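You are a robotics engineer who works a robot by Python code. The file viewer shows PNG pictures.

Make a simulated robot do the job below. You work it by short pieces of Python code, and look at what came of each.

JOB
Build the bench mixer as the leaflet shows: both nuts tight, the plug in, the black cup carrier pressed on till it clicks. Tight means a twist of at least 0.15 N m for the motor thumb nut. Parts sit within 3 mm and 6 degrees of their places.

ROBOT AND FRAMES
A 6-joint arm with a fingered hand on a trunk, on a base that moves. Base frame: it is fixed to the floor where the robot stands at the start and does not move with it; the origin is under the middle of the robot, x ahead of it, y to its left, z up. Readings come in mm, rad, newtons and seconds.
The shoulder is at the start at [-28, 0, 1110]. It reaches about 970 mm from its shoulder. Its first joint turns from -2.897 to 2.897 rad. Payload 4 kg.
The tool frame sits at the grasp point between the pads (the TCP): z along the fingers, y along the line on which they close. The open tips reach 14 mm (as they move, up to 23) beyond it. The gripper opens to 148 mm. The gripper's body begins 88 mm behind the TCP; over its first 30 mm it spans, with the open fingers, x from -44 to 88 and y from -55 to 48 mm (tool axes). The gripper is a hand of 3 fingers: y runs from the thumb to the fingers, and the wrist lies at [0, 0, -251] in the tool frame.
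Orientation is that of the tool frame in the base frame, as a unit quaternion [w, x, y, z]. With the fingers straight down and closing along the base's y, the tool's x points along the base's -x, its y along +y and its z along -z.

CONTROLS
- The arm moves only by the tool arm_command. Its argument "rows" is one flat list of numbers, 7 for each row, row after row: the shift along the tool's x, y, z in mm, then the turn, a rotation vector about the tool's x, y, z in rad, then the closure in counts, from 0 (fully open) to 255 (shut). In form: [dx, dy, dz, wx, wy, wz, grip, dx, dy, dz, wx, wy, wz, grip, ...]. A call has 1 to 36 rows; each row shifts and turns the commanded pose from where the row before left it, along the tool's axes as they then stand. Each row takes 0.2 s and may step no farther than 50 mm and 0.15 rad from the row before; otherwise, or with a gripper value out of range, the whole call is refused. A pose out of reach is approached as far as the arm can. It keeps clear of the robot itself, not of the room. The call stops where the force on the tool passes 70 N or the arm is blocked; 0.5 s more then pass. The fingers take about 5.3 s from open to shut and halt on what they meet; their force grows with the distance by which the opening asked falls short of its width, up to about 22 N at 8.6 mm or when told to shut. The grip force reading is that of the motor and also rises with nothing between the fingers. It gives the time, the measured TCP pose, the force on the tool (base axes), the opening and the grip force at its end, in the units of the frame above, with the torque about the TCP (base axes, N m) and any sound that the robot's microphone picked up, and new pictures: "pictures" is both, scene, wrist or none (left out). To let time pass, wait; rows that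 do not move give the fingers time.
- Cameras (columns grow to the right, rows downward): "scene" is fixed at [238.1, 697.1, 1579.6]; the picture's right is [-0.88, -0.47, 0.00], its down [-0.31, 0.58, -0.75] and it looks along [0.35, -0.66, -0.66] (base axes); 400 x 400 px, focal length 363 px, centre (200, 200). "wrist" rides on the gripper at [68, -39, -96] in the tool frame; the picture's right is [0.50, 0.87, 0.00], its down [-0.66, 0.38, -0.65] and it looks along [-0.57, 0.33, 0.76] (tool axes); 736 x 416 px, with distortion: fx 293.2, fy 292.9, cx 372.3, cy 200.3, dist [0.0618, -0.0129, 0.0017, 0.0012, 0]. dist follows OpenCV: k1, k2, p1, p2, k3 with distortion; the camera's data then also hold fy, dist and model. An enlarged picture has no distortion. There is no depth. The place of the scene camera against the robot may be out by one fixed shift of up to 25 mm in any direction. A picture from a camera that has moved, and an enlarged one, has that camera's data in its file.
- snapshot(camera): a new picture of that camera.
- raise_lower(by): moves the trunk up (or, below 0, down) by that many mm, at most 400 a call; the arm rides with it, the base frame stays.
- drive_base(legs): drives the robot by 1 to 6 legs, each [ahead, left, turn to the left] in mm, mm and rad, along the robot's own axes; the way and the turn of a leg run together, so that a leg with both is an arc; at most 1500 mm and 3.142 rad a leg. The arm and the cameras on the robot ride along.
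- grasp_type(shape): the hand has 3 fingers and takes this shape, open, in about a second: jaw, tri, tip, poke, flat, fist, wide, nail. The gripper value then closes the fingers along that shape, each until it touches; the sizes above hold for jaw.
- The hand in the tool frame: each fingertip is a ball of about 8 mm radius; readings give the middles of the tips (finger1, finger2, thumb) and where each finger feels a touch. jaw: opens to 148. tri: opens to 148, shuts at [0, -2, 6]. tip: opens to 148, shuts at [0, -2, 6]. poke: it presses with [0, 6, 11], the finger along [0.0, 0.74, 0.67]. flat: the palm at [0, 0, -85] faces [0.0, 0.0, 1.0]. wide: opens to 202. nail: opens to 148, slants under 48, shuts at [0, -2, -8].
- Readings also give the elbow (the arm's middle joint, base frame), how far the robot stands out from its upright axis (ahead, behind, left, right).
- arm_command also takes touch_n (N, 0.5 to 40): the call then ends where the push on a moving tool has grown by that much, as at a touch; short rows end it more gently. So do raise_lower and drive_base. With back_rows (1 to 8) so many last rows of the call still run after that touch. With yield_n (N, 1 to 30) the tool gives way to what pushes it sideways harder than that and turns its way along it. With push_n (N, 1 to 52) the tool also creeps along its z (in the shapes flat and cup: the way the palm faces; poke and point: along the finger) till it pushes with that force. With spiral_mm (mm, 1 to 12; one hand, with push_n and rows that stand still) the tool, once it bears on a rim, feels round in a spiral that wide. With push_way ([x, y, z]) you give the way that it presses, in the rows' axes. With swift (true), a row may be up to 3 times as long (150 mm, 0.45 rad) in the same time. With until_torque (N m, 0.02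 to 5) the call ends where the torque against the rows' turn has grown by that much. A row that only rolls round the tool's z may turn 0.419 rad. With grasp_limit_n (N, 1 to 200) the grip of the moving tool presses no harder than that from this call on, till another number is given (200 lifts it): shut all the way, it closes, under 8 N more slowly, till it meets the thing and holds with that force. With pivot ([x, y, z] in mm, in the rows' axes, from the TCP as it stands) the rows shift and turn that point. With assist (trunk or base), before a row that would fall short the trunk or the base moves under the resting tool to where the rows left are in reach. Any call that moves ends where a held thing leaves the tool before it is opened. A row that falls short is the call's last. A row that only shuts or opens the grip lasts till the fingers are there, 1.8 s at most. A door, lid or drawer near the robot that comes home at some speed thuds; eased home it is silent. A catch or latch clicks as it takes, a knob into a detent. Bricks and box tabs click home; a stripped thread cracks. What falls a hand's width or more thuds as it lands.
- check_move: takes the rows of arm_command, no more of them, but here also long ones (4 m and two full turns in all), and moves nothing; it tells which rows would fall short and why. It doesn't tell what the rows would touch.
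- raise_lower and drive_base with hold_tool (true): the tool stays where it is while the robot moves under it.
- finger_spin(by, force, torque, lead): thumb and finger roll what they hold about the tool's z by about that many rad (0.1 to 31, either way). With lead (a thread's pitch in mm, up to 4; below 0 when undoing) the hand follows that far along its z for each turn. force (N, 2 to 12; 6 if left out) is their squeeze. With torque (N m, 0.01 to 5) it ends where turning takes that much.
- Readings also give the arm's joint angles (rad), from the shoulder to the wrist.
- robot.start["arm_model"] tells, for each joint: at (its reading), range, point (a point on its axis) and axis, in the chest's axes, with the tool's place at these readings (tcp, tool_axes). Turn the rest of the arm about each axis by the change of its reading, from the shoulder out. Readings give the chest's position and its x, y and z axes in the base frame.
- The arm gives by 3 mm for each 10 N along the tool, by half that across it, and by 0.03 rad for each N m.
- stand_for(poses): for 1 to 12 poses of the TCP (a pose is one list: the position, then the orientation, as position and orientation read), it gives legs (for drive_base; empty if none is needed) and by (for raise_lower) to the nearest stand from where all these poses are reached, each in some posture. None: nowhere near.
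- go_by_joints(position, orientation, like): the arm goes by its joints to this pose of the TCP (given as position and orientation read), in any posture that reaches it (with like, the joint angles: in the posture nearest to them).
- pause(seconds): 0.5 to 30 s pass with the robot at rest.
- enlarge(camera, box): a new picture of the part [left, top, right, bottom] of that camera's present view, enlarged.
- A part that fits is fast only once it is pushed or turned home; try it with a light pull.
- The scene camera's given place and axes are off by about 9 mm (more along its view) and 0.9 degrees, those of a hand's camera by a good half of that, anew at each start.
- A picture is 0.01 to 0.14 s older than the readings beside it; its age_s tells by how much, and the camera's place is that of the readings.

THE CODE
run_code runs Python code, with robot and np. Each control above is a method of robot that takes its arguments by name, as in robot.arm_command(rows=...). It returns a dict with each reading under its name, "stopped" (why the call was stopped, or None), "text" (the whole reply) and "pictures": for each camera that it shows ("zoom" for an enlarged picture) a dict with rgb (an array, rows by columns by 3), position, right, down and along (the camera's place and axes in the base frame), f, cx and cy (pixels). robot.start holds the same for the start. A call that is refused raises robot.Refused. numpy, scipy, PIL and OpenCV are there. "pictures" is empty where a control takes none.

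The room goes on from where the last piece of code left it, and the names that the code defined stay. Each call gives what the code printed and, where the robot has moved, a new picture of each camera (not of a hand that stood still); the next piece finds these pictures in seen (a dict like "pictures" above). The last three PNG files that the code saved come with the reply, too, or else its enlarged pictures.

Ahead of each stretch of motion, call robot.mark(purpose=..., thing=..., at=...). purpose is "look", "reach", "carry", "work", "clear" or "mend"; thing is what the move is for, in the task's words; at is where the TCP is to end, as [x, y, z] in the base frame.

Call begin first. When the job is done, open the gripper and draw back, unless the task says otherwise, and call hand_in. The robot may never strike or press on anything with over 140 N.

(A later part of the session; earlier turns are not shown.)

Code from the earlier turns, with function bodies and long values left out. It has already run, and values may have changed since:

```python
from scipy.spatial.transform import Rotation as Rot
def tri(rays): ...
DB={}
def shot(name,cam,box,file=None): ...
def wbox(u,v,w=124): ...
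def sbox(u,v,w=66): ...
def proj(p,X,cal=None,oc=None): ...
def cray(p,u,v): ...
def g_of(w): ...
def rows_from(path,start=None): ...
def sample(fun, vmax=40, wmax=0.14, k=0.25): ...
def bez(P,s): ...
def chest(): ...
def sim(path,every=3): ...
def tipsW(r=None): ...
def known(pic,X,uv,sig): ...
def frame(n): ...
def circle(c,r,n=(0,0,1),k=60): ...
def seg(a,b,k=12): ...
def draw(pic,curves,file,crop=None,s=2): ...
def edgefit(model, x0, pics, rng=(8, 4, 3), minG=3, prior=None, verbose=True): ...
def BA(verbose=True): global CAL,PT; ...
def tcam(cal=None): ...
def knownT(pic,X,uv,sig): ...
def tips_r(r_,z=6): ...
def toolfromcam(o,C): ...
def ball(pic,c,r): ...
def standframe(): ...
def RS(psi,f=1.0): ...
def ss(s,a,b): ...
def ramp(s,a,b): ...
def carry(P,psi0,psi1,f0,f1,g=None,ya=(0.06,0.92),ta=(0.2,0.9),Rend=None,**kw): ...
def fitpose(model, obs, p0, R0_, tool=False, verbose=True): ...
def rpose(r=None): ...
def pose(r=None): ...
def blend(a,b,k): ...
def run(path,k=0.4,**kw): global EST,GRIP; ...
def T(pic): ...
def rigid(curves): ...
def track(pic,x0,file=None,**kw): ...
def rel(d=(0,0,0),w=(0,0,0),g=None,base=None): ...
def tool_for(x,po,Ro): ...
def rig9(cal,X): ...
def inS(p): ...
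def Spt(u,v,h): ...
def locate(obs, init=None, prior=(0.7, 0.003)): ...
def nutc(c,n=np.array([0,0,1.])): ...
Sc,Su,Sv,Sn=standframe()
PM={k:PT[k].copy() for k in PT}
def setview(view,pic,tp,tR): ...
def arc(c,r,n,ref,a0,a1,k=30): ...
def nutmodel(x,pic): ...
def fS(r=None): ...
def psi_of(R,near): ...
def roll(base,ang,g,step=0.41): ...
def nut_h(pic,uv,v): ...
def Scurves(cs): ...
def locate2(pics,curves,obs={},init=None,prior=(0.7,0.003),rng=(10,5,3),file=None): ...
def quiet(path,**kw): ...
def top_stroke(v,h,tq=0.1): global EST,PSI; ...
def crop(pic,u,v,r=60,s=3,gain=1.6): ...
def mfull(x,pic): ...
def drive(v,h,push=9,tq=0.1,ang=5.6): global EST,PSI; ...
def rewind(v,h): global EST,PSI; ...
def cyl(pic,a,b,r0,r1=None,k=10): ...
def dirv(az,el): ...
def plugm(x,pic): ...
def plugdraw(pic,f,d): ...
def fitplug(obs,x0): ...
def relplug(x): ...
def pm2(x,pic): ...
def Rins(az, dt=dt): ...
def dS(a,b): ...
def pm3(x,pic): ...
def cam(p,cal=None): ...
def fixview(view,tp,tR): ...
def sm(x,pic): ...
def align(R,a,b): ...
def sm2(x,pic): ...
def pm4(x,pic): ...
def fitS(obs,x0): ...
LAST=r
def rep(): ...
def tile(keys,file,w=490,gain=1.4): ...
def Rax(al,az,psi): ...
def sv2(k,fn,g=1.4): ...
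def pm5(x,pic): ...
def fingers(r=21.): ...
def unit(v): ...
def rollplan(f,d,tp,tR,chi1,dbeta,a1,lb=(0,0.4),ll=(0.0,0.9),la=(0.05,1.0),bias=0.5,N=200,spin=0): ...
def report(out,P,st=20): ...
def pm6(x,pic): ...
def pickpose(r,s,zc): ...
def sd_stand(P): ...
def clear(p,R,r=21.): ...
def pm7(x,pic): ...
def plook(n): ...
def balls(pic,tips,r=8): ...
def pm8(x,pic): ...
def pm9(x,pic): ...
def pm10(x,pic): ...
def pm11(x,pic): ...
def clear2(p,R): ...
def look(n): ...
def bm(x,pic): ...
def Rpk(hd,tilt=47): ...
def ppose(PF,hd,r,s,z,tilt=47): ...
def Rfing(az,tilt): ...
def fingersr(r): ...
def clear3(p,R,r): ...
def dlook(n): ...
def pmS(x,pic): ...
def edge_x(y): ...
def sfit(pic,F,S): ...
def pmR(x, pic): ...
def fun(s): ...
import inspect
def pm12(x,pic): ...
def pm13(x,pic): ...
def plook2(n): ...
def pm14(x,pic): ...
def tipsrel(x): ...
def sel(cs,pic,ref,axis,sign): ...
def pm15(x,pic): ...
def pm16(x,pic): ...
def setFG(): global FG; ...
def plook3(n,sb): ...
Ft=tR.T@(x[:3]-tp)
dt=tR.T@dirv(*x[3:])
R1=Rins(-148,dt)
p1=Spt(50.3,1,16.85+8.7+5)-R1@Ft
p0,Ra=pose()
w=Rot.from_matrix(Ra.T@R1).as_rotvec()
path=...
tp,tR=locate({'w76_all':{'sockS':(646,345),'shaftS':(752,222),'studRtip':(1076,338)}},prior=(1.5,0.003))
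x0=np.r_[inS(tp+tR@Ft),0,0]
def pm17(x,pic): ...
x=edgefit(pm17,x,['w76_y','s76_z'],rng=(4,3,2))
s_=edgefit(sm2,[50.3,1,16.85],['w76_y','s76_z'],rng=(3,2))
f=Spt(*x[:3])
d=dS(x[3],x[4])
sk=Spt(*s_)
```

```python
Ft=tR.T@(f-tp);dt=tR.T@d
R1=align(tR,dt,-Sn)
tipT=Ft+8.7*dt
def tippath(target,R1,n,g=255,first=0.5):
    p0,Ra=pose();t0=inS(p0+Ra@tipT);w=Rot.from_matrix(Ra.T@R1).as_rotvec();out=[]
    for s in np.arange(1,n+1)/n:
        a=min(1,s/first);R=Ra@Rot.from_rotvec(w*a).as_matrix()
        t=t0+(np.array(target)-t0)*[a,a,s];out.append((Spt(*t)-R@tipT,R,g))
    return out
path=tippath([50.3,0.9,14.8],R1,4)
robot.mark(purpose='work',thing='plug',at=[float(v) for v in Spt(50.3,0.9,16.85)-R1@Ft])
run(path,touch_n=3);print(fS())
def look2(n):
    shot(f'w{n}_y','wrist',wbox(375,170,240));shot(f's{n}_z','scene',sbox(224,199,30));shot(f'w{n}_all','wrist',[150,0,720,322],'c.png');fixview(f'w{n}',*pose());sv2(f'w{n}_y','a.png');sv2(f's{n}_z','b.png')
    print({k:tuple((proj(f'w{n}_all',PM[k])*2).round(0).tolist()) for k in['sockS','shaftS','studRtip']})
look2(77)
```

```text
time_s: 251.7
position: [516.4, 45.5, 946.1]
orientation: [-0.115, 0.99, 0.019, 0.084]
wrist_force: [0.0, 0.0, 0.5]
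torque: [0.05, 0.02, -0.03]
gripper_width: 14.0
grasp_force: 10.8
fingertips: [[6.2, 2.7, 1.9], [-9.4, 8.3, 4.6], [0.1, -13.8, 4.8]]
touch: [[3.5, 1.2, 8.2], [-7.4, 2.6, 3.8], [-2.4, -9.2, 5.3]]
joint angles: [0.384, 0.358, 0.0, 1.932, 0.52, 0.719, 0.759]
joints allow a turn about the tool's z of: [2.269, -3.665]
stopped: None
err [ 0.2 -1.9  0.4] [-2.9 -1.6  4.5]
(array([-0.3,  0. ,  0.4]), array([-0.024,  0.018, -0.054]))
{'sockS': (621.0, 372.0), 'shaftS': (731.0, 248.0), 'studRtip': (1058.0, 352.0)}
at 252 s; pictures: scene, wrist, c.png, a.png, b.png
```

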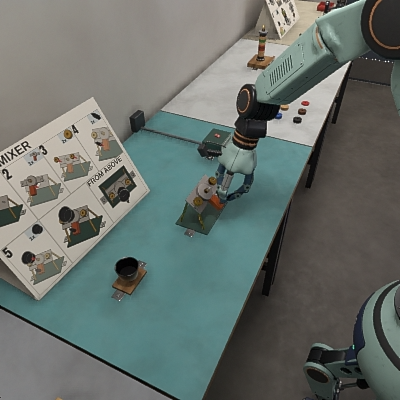

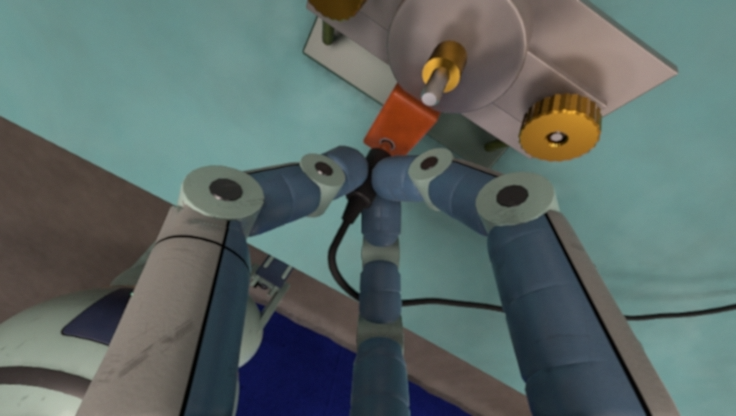

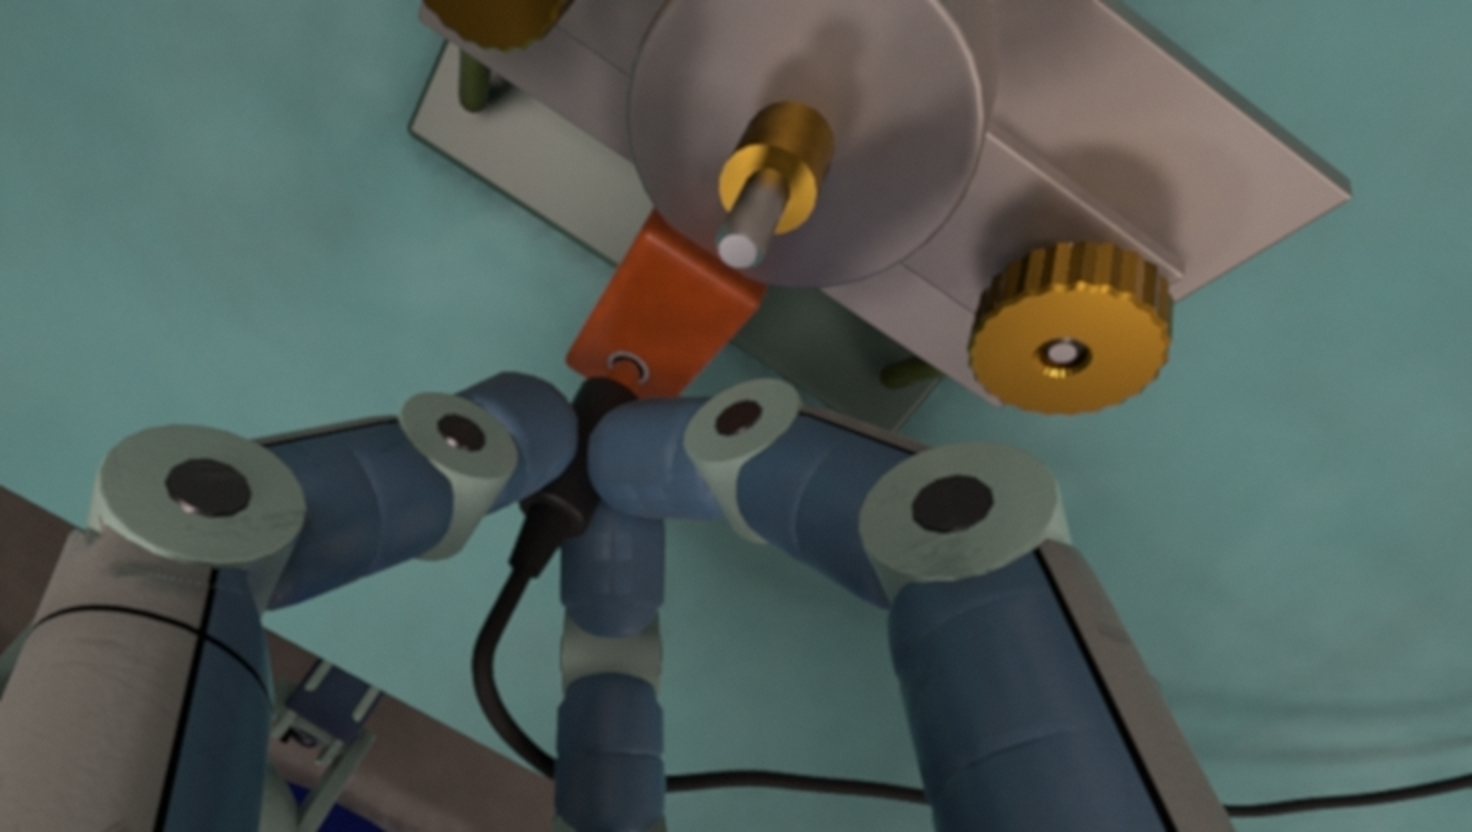

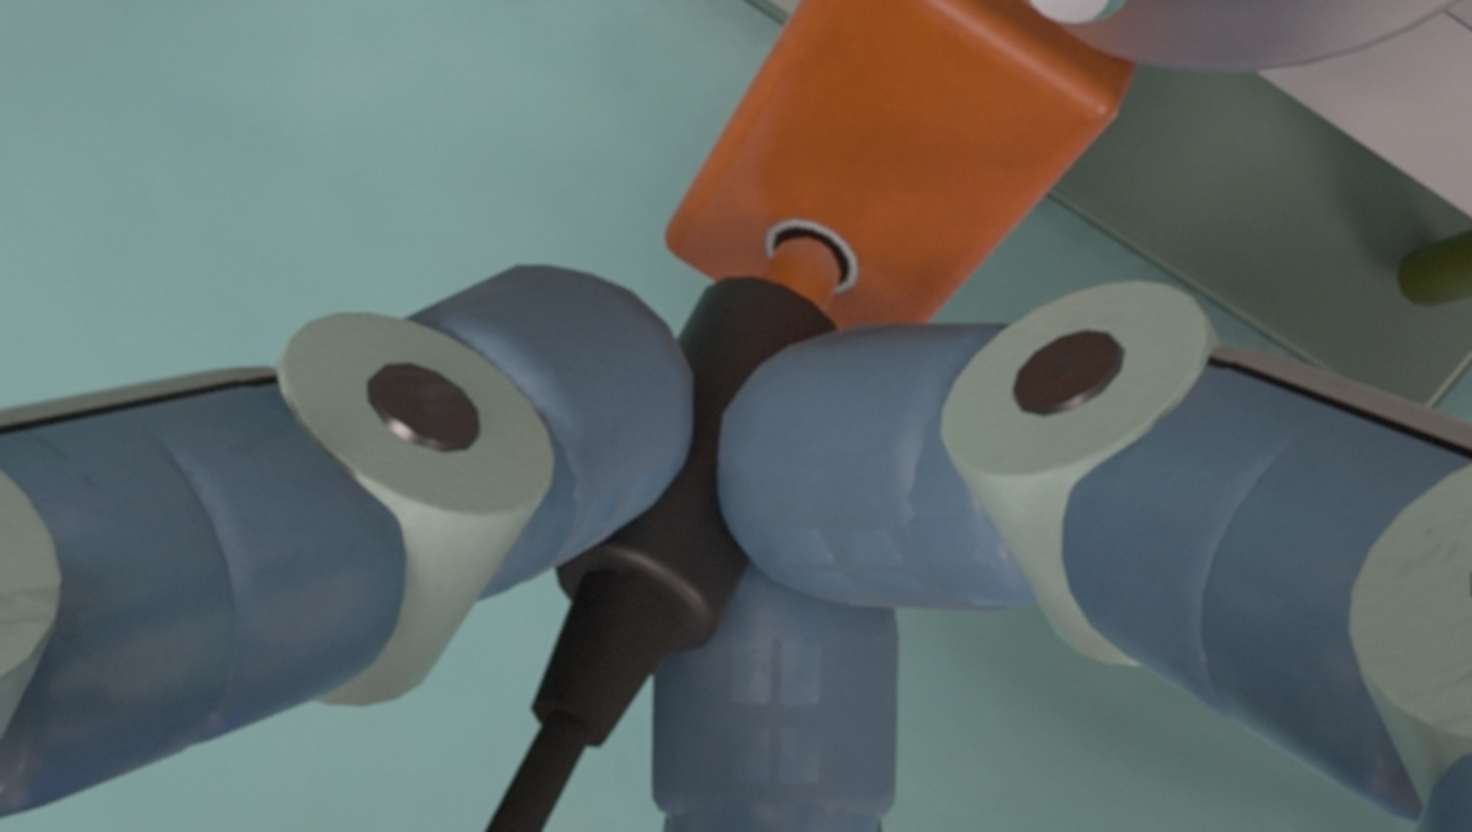

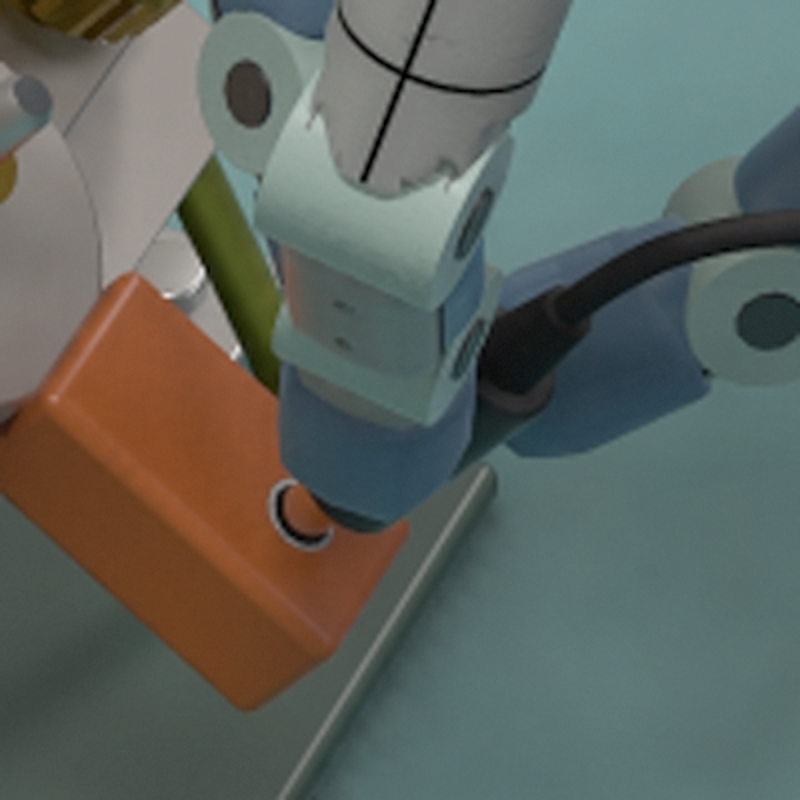

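```python
tp,tR=locate({'w77_all':{'sockS':(628,368),'shaftS':(737,249),'studRtip':(1063,352)}},prior=(1.5,0.003))
fixview('w77',tp,tR);EST=(tp,tR)
x=edgefit(pm17,np.r_[inS(tp+tR@Ft),0,0],['w77_y','s77_z'],rng=(4,3,2))
f=Spt(*x[:3]);d=dS(x[3],x[4]);rep()
t0=inS(tp+tR@tipT);print(t0)
path=tippath([t0[0]+0.5*(50.3-t0[0]),t0[1]+0.5*(0.9-t0[1]),t0[2]-5.5],tR,4)
run(path,touch_n=9);print(fS())
look2(78)
```

```text
loc [-0.31  0.66  0.28] [ 0.1  0.6 -0.1] [-0.8  1.1  0.1 -0.2 -0.1  0.  -0.2  0.4  0.2  0.   0.2 -0. ]
fit [50.466  0.713 24.006  0.009  0.   ] n 95 med 0.46 inl 0.89
tip [50.547  0.716 15.306] sock [50.221  0.762 16.232] angle 0.5312435880834784
in tool [ 3.147  0.902 22.887] [0.428 0.198 0.882]
[39.1 -5.8 40.7] -16.8 0.4 13.0
[ 54.9 -10.4  44.1] -20.0 12.0 1.3
[43.9 11.  44.1] -20.2 -12.1 0.6
[44.  -2.9 36.7] -12.7 0.1 7.3
[52.1 -5.1 45. ] -21.0 6.0 1.2
[46.9  6.7 43.9] -19.9 -6.8 0.1
[50.253  0.793 15.293]
time_s: 252.9
position: [518.3, 46.3, 943.9]
orientation: [-0.115, 0.99, 0.019, 0.085]
wrist_force: [-0.5, -0.1, 4.6]
torque: [0.02, -0.03, 0.0]
gripper_width: 13.4
grasp_force: 15.7
fingertips: [[4.8, 2.2, 1.9], [-7.2, 8.3, 3.8], [0.1, -13.0, 4.7]]
touch: [[1.2, 2.0, 9.1], [-6.1, 3.6, 4.2], [-3.2, -9.0, 5.5]]
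joint angles: [0.38, 0.367, 0.0, 1.925, 0.522, 0.716, 0.759]
joints allow a turn about the tool's z of: [2.269, -3.665]
stopped: None
err [-0.9 -1.2  2.2] [-1.8 -3.6  2.5]
(array([-2.3, -0.1,  4. ]), array([-0.015, -0.031, -0.011]))
{'sockS': (613.0, 390.0), 'shaftS': (722.0, 273.0), 'studRtip': (1056.0, 375.0)}
at 253 s; pictures: scene, wrist, c.png, a.png, b.png
```

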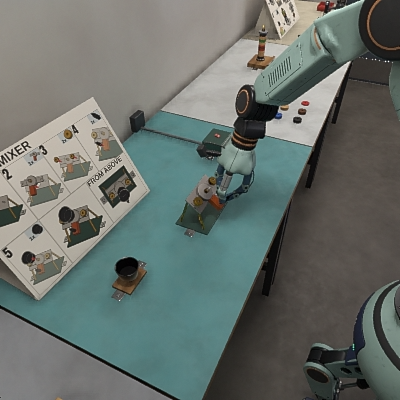

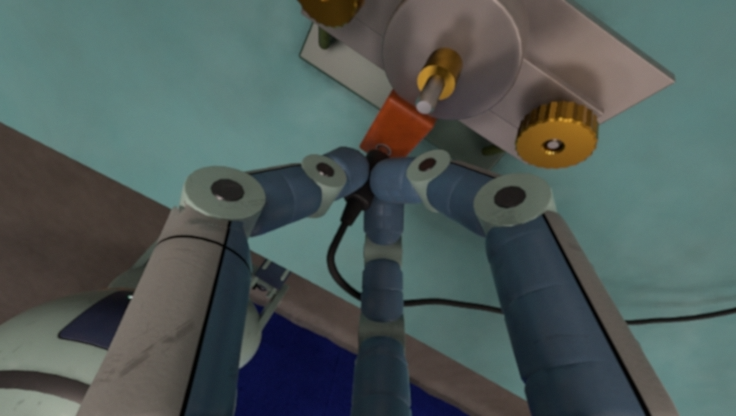

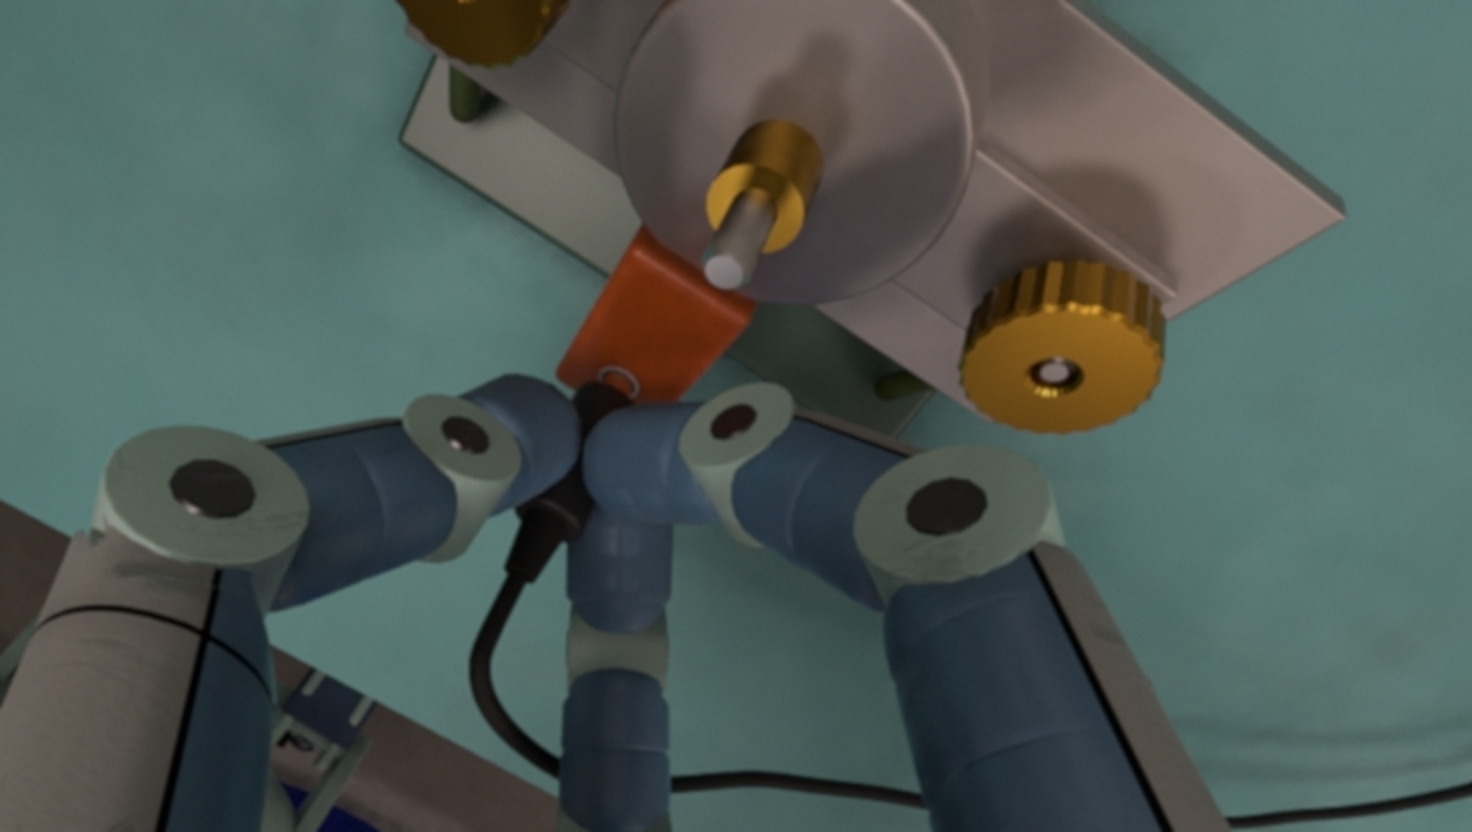

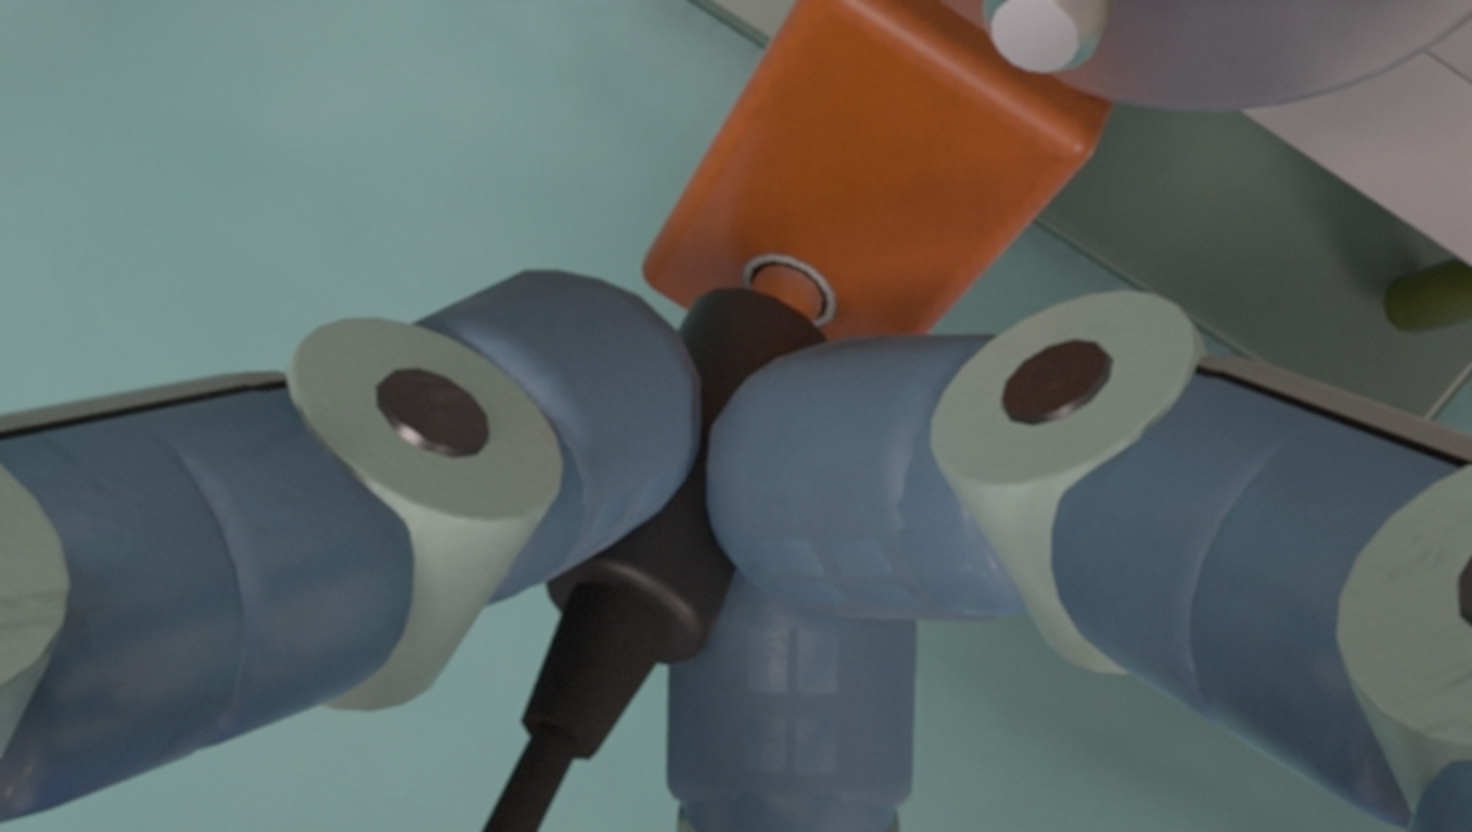

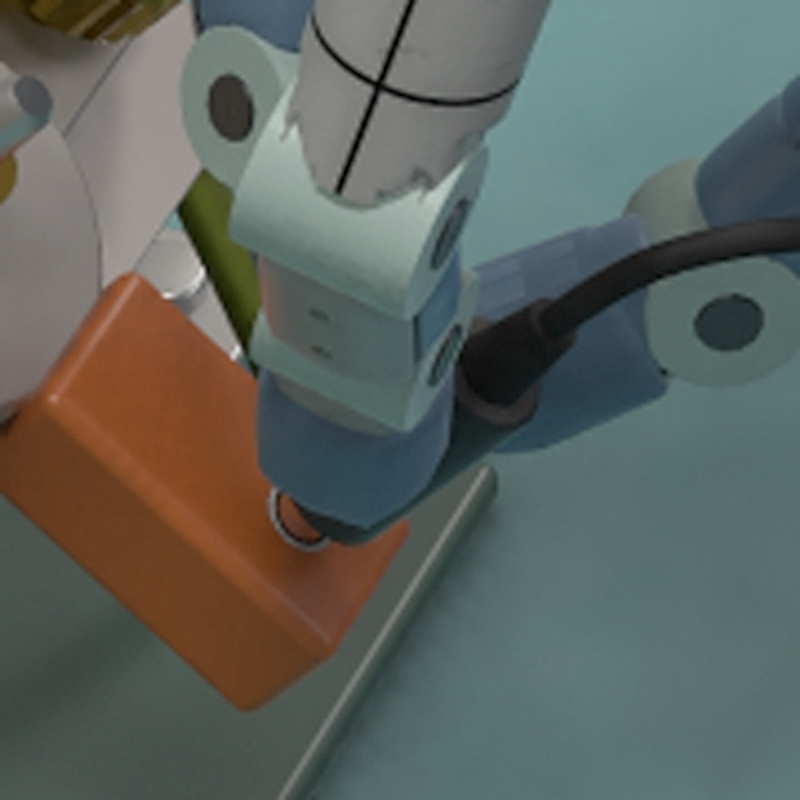

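```python
tp,tR=locate({'w78_all':{'sockS':(619,384),'shaftS':(724,271),'studRtip':(1054,371)}},prior=(1.5,0.003))
fixview('w78',tp,tR);EST=(tp,tR)
x=edgefit(pm17,np.r_[50.5,0.7,21.7,0,0],['w78_y','s78_z'],rng=(4,3,2))
f=Spt(*x[:3]);d=dS(x[3],x[4]);rep()
print(inS(tp+tR@tipT))
draw('w78_y',plugdraw('w78_y',f,d)+[circle(sk,3.2,Sn),(np.array([sk,sk+50*Sn]),(255,0,0))],'a.png',crop=(300,120,1000,780))
draw('s78_z',plugdraw('s78_z',f,d)+[circle(sk,3.2,Sn),(np.array([sk,sk+50*Sn]),(255,0,0))],'b.png')
```

```text
loc [-0.21  0.23  1.31] [-0.1  0.5 -0.5] [-0.9  0.8  0.1 -0.3  0.   0.4 -0.1  0.2  0.9 -0.   0.2 -0.2]
fit [50.506  0.486 21.371  0.008 -0.005] n 88 med 0.32 inl 0.88
tip [50.578  0.44  12.671] sock [50.221  0.762 16.232] angle 0.5595357635302726
in tool [ 2.055  0.901 22.571] [0.428 0.203 0.881]
[39.5 -5.5 38.1] -16.8 -0.0 12.5
[ 51.8 -10.8  40.4] -19.0 10.6 4.3
[43.2 10.  40.7] -19.4 -11.7 1.7
[45.7 -3.6 33.4] -12.0 1.4 6.1
[50.4 -6.2 40.5] -19.1 5.9 3.2
[46.9  6.4 40.6] -19.3 -6.7 0.2
[49.435  0.614 11.905]
at 253 s; pictures: a.png, b.png
```

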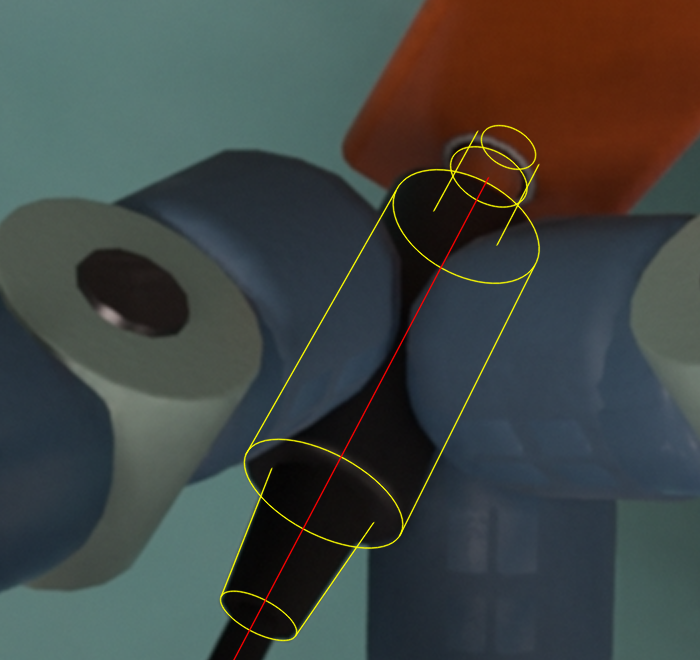

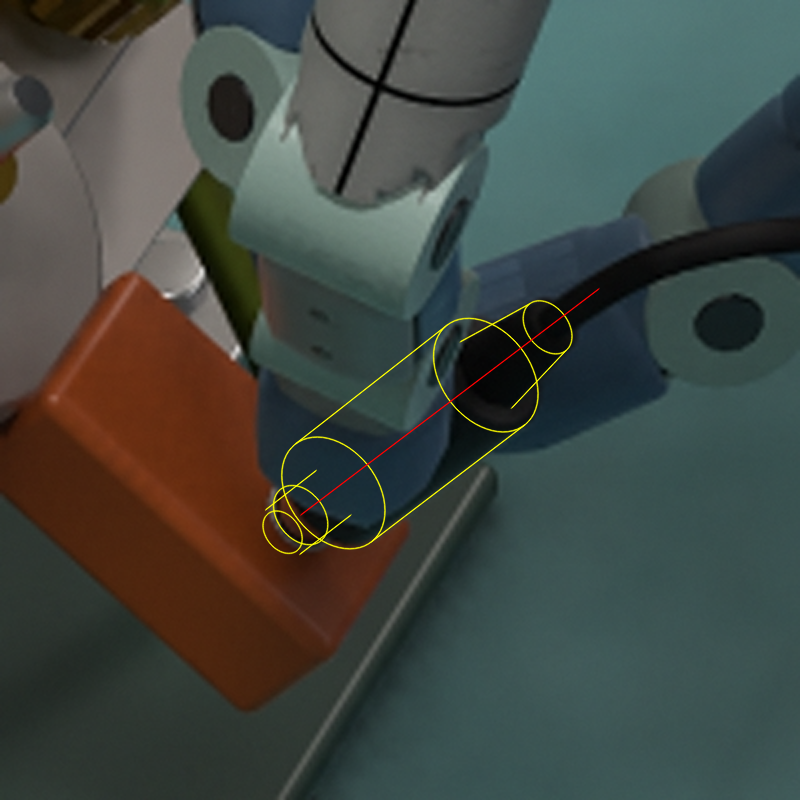

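```python
p0,Ra=pose()
path=[(p0-Sn*s+Su*0.06*s,Ra,255) for s in (1.4,2.8,4.2,5.5)]
run(path,touch_n=9);print(fS())
look2(79)
```

```text
time_s: 254.0
position: [519.3, 46.8, 939.3]
orientation: [-0.115, 0.99, 0.019, 0.085]
wrist_force: [-0.6, -2.2, 8.0]
torque: [0.01, 0.07, 0.0]
gripper_width: 13.0
grasp_force: 16.3
fingertips: [[2.5, 0.1, -0.6], [-6.0, 7.9, 2.7], [-0.6, -10.1, 3.1]]
touch: [-, -, [-1.8, -6.0, 3.8]]
joint angles: [0.379, 0.377, 0.0, 1.918, 0.522, 0.71, 0.759]
joints allow a turn about the tool's z of: [2.269, -3.665]
stopped: None
err [-2.2 -0.5  0.1] [-1.  -2.6  2. ]
(array([-4.1, -2.2,  6.9]), array([-0.01 ,  0.07 , -0.007]))
{'sockS': (606.0, 403.0), 'shaftS': (714.0, 292.0), 'studRtip': (1056.0, 394.0)}
at 254 s; pictures: scene, wrist, c.png, a.png, b.png
```

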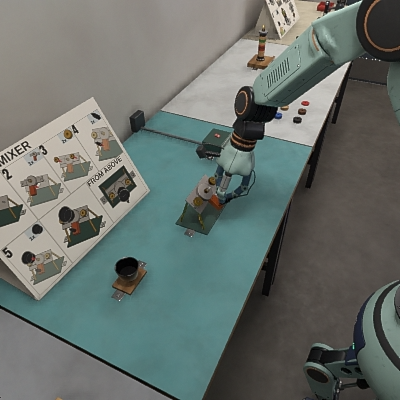

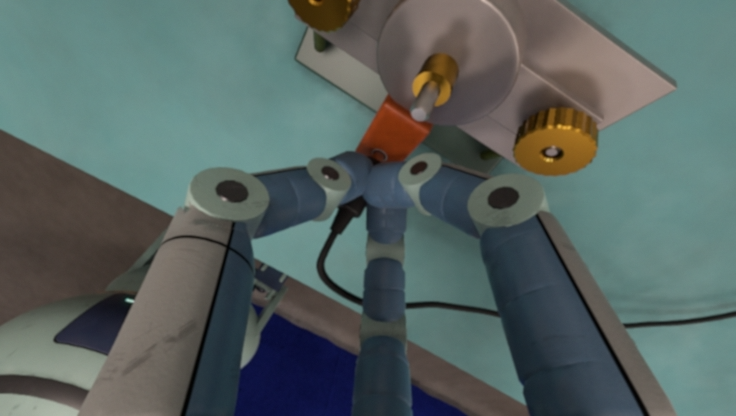

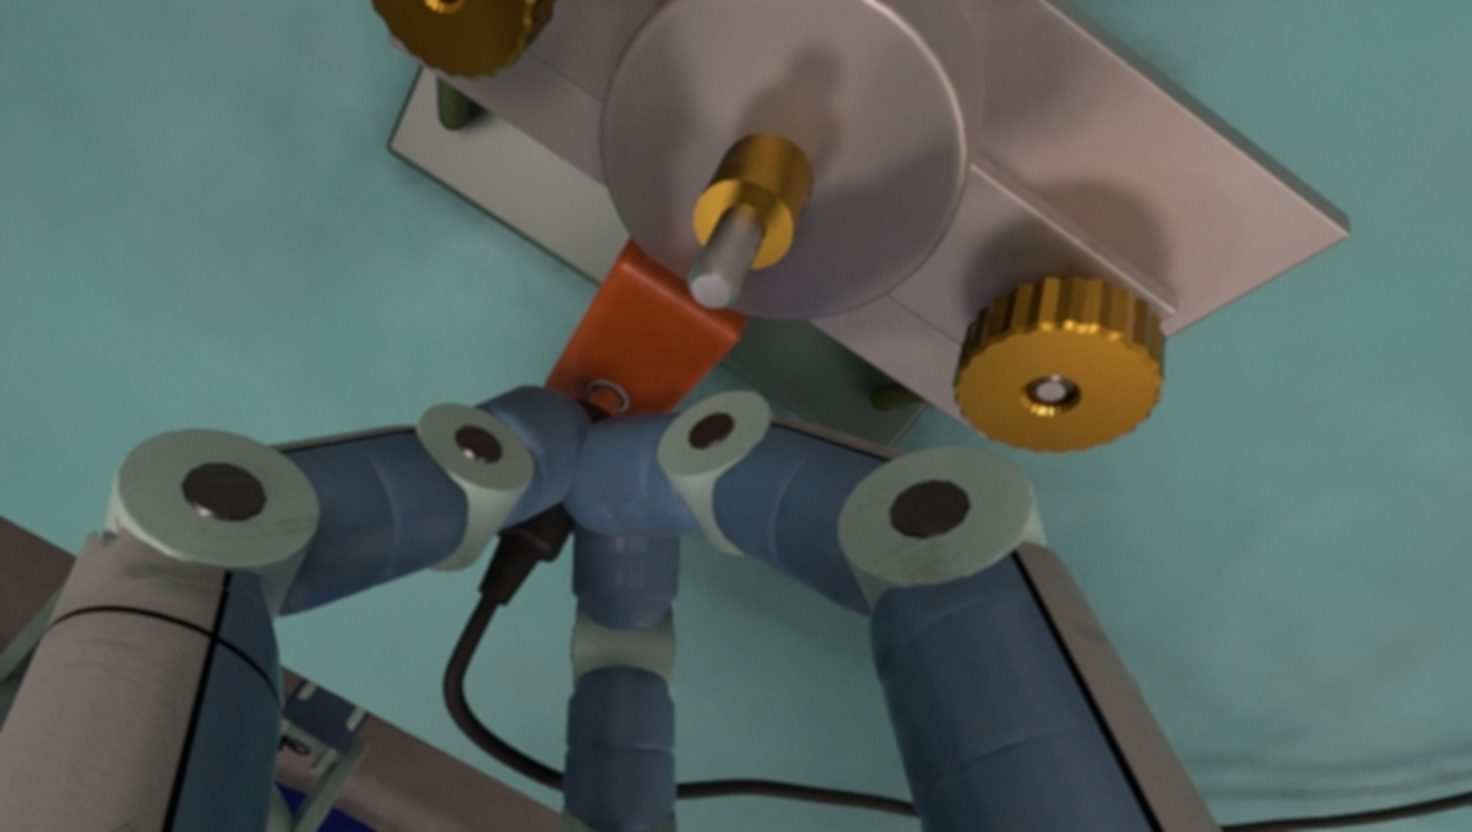

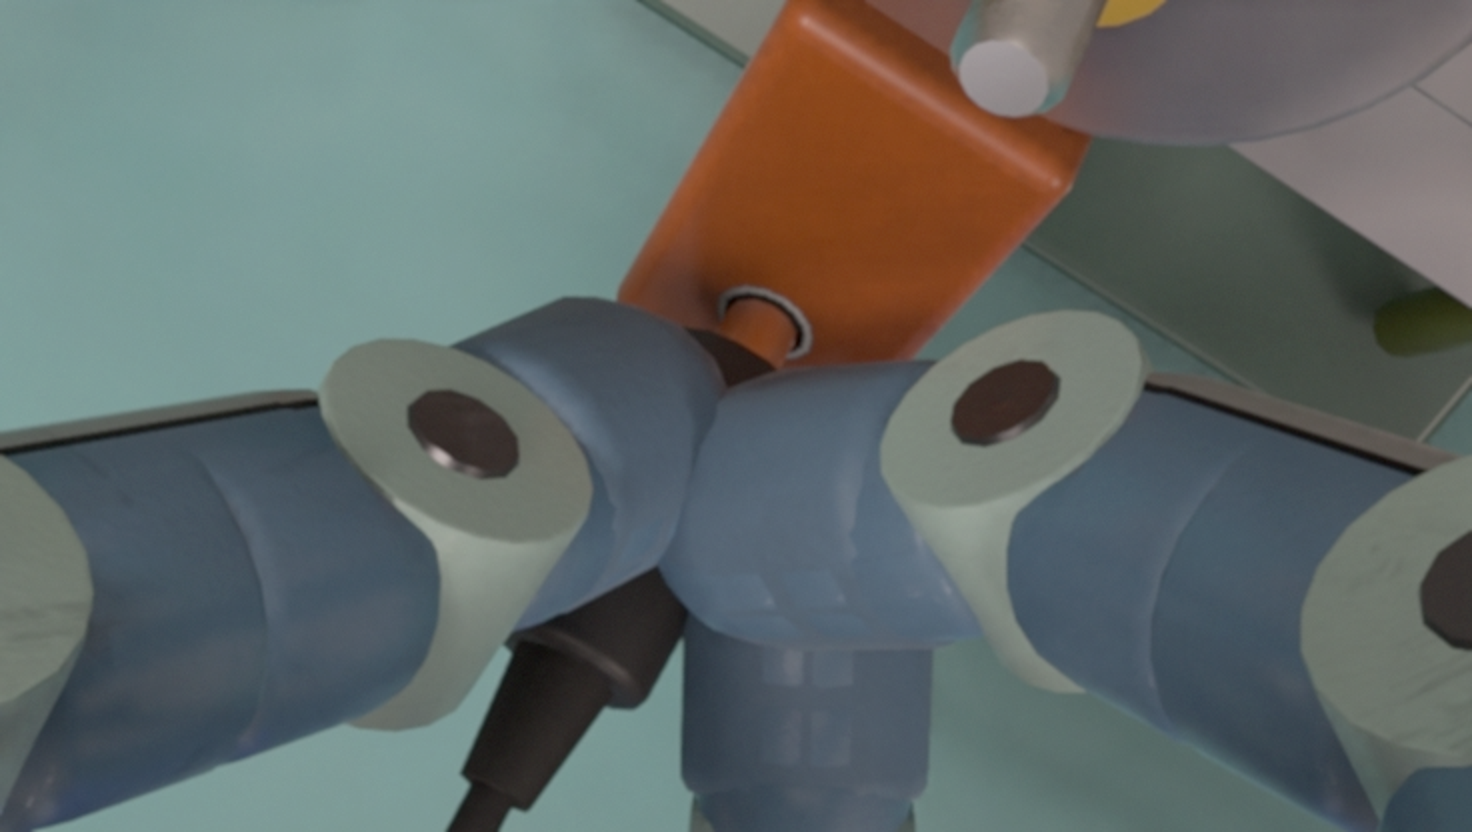

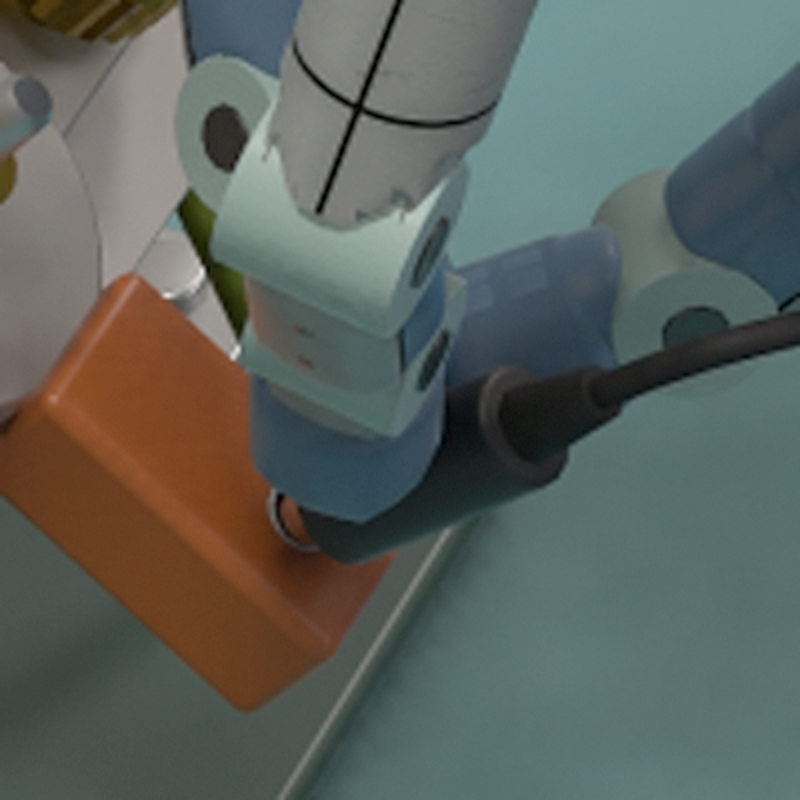

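```python
tp,tR=locate({'w79_all':{'sockS':(607,398),'shaftS':(711,290),'studRtip':(1051,389)}},prior=(1.5,0.003))
fixview('w79',tp,tR);EST=(tp,tR)
x=fitS({'w79_y':{'tip':(780,306),'R':(572,668),'S':(496,790)},'s79_z':{'F':(337,507),'R':(523,424),'S':(604,391)}},np.r_[51.5,1.5,21.4,-0.15,-0.1])
print(x)
def pm18(x,pic):
    f=Spt(*x[:3]);d=dS(x[3],x[4]);ref=cam(DB[pic])[0]-f
    if DB[pic]['cam']=='scene': return sel(cyl(pic,f-0.5*d,f-24*d,5.9,k=24),pic,f-0.5*d,1,1)+sel(cyl(pic,f-20*d,f-24*d,5.9,k=6),pic,f-20*d,1,-1)+cyl(pic,f-31*d,f-35.5*d,3.5,2.8,k=8)+[arc(f,5.8,d,ref,-60,60,14),arc(f-25.6*d,5.8,d,ref,-60,60,14)]
    return sel(cyl(pic,f-18*d,f-24.5*d,5.9,k=10),pic,f-18*d,0,1)+cyl(pic,f-30*d,f-35.5*d,3.6,2.8,k=10)+[arc(f,5.9,d,ref,-35,35,14),arc(f-36.5*d,2.7,d,ref,-60,60,8)]+cyl(pic,f+2*d,f+4.5*d,2.75,k=6)
x=edgefit(pm18,x,['w79_y','s79_z'],rng=(4,3,2))
f=Spt(*x[:3]);d=dS(x[3],x[4]);rep()
print(LAST['text'])
draw('w79_y',plugdraw('w79_y',f,d)+[circle(sk,3.2,Sn),(np.array([sk,sk+50*Sn]),(255,0,0))],'a.png',crop=(300,120,1000,832))
draw('s79_z',plugdraw('s79_z',f,d)+[circle(sk,3.2,Sn),(np.array([sk,sk+50*Sn]),(255,0,0))]+balls('s79_z',LAST['fingertips']),'b.png')
shot('s79b_z','scene',sbox(224,199,30));sv2('s79b_z','c.png')
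```

```text
loc [ 0.09 -0.3   0.96] [-0.2  0.5 -0.8] [-0.5  0.8  0.1 -0.4 -0.1  0.7  0.1 -0.2  0.6 -0.1  0.2 -0.3]
[ 2.3 -3.5 -1.6  1.6  0.4  2.6  2.8  1.5  0.3  0.7 -3.6  0.1]
[52.403  0.611 20.583 -0.153 -0.02 ]
fit [51.74   0.715 20.72  -0.182 -0.023] n 121 med 0.52 inl 0.83
tip [50.179  0.52  12.164] sock [50.221  0.762 16.232] angle 10.41629460562179
in tool [-0.25  -0.411 19.945] [0.59  0.195 0.784]
[40.7 -4.5 37.5] -14.4 -0.4 14.9
[ 50.6 -11.2  36.7] -15.3 9.7 8.5
[43.9  6.4 37.6] -15.3 -9.1 7.8
[45.7  2.5 36.7] -14.7 -4.8 7.5
time_s: 254.0
position: [519.3, 46.8, 939.3]
orientation: [-0.115, 0.99, 0.019, 0.085]
wrist_force: [-0.6, -2.2, 8.0]
torque: [0.01, 0.07, 0.0]
gripper_width: 13.0
grasp_force: 16.3
shape: tip
fingertips: [[2.5, 0.1, -0.6], [-6.0, 7.9, 2.7], [-0.6, -10.1, 3.1]]
touch: [-, -, [-1.8, -6.0, 3.8]]
joint angles: [0.379, 0.377, 0.0, 1.918, 0.522, 0.71, 0.759]
elbow: [249.0, 92.8, 1416.7]
joints allow a turn about the tool's z of: [2.269, -3.665]
trunk travel left (down, up): [-261.0, 56.0]
robot x, y, heading: [68.2, 155.7, -0.004]
stands out: [523.0, 287.0, 348.0, 260.0]
chest position: [10.8, 158.6, 1115.1]
chest axes: [[0.9894, -0.0015, -0.1449], [0.0016, 1.0, 0.0002], [0.1449, -0.0004, 0.9894]]
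at 254 s; pictures: a.png, b.png, c.png
```

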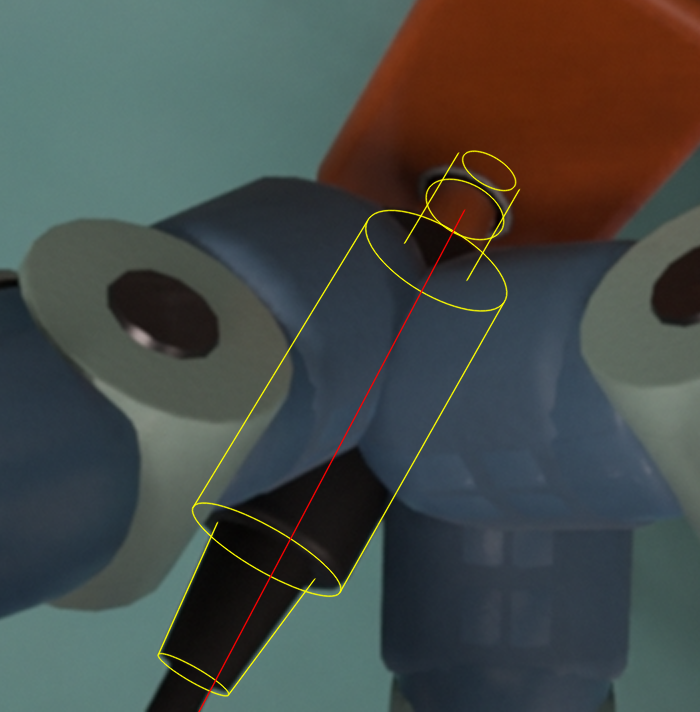

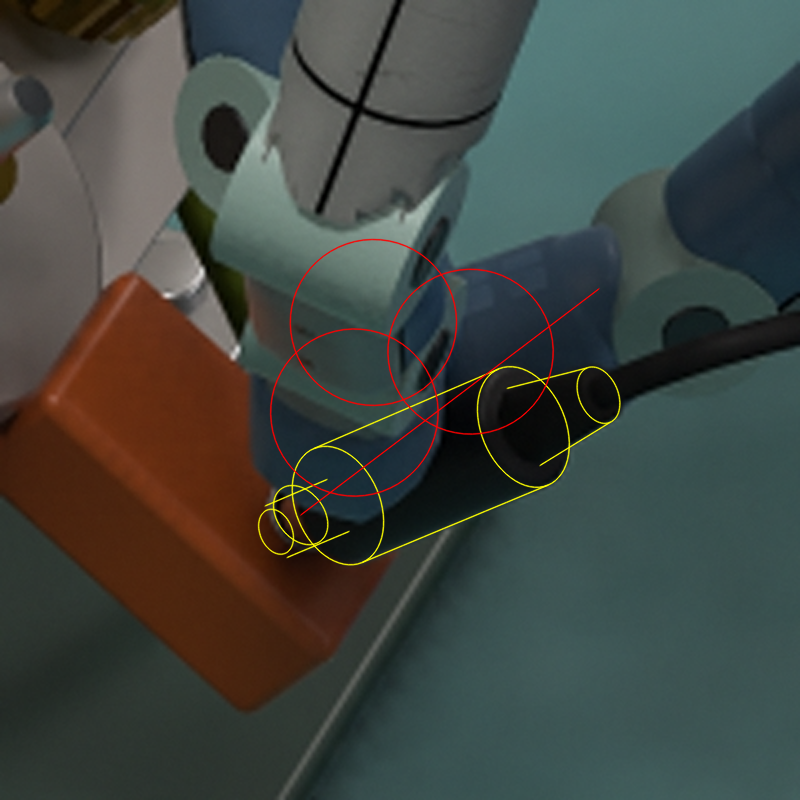

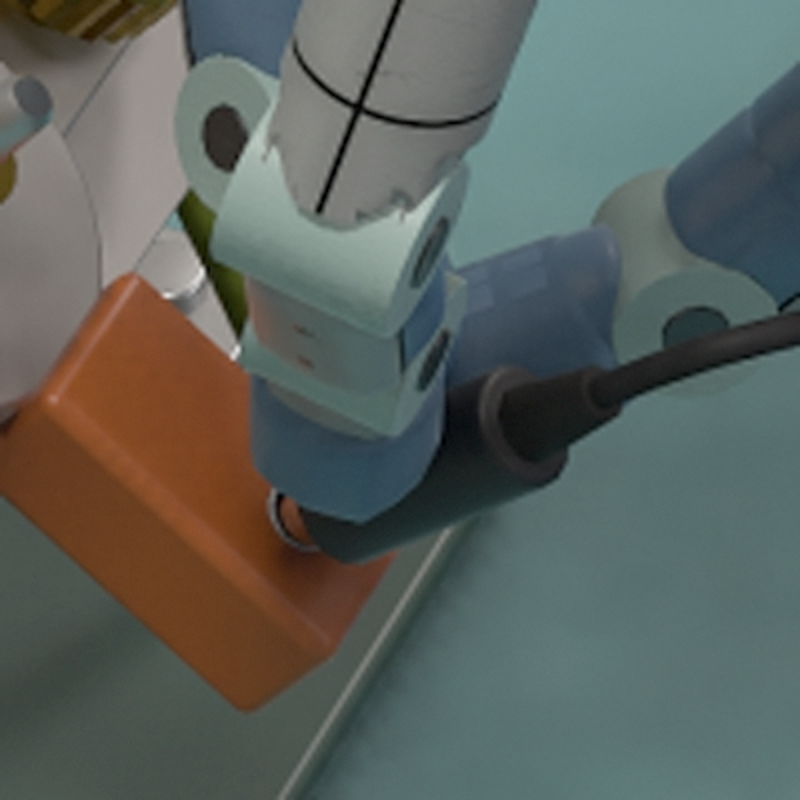

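```python
shot('s79c_z','scene',sbox(236,185,90));sv2('s79c_z','a.png')
shot('w79_c','wrist',[200,120,736,416]);fixview('w79',tp,tR);sv2('w79_c','b.png')
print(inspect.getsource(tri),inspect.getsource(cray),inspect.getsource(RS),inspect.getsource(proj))
```

```text
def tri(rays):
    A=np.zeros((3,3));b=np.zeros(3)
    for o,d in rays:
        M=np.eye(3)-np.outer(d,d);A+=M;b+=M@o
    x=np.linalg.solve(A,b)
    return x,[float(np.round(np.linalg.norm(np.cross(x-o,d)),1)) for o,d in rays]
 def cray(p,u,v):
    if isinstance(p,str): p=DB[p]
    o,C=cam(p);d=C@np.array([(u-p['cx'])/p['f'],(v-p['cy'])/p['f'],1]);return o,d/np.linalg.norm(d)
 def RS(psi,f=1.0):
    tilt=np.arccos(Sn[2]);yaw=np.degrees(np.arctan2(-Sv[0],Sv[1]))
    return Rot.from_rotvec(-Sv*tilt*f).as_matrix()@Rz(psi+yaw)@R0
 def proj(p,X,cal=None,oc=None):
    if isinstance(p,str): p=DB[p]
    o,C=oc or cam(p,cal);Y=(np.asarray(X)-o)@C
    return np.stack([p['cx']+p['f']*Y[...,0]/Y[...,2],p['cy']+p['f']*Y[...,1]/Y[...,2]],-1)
at 254 s; pictures: a.png, b.png
```

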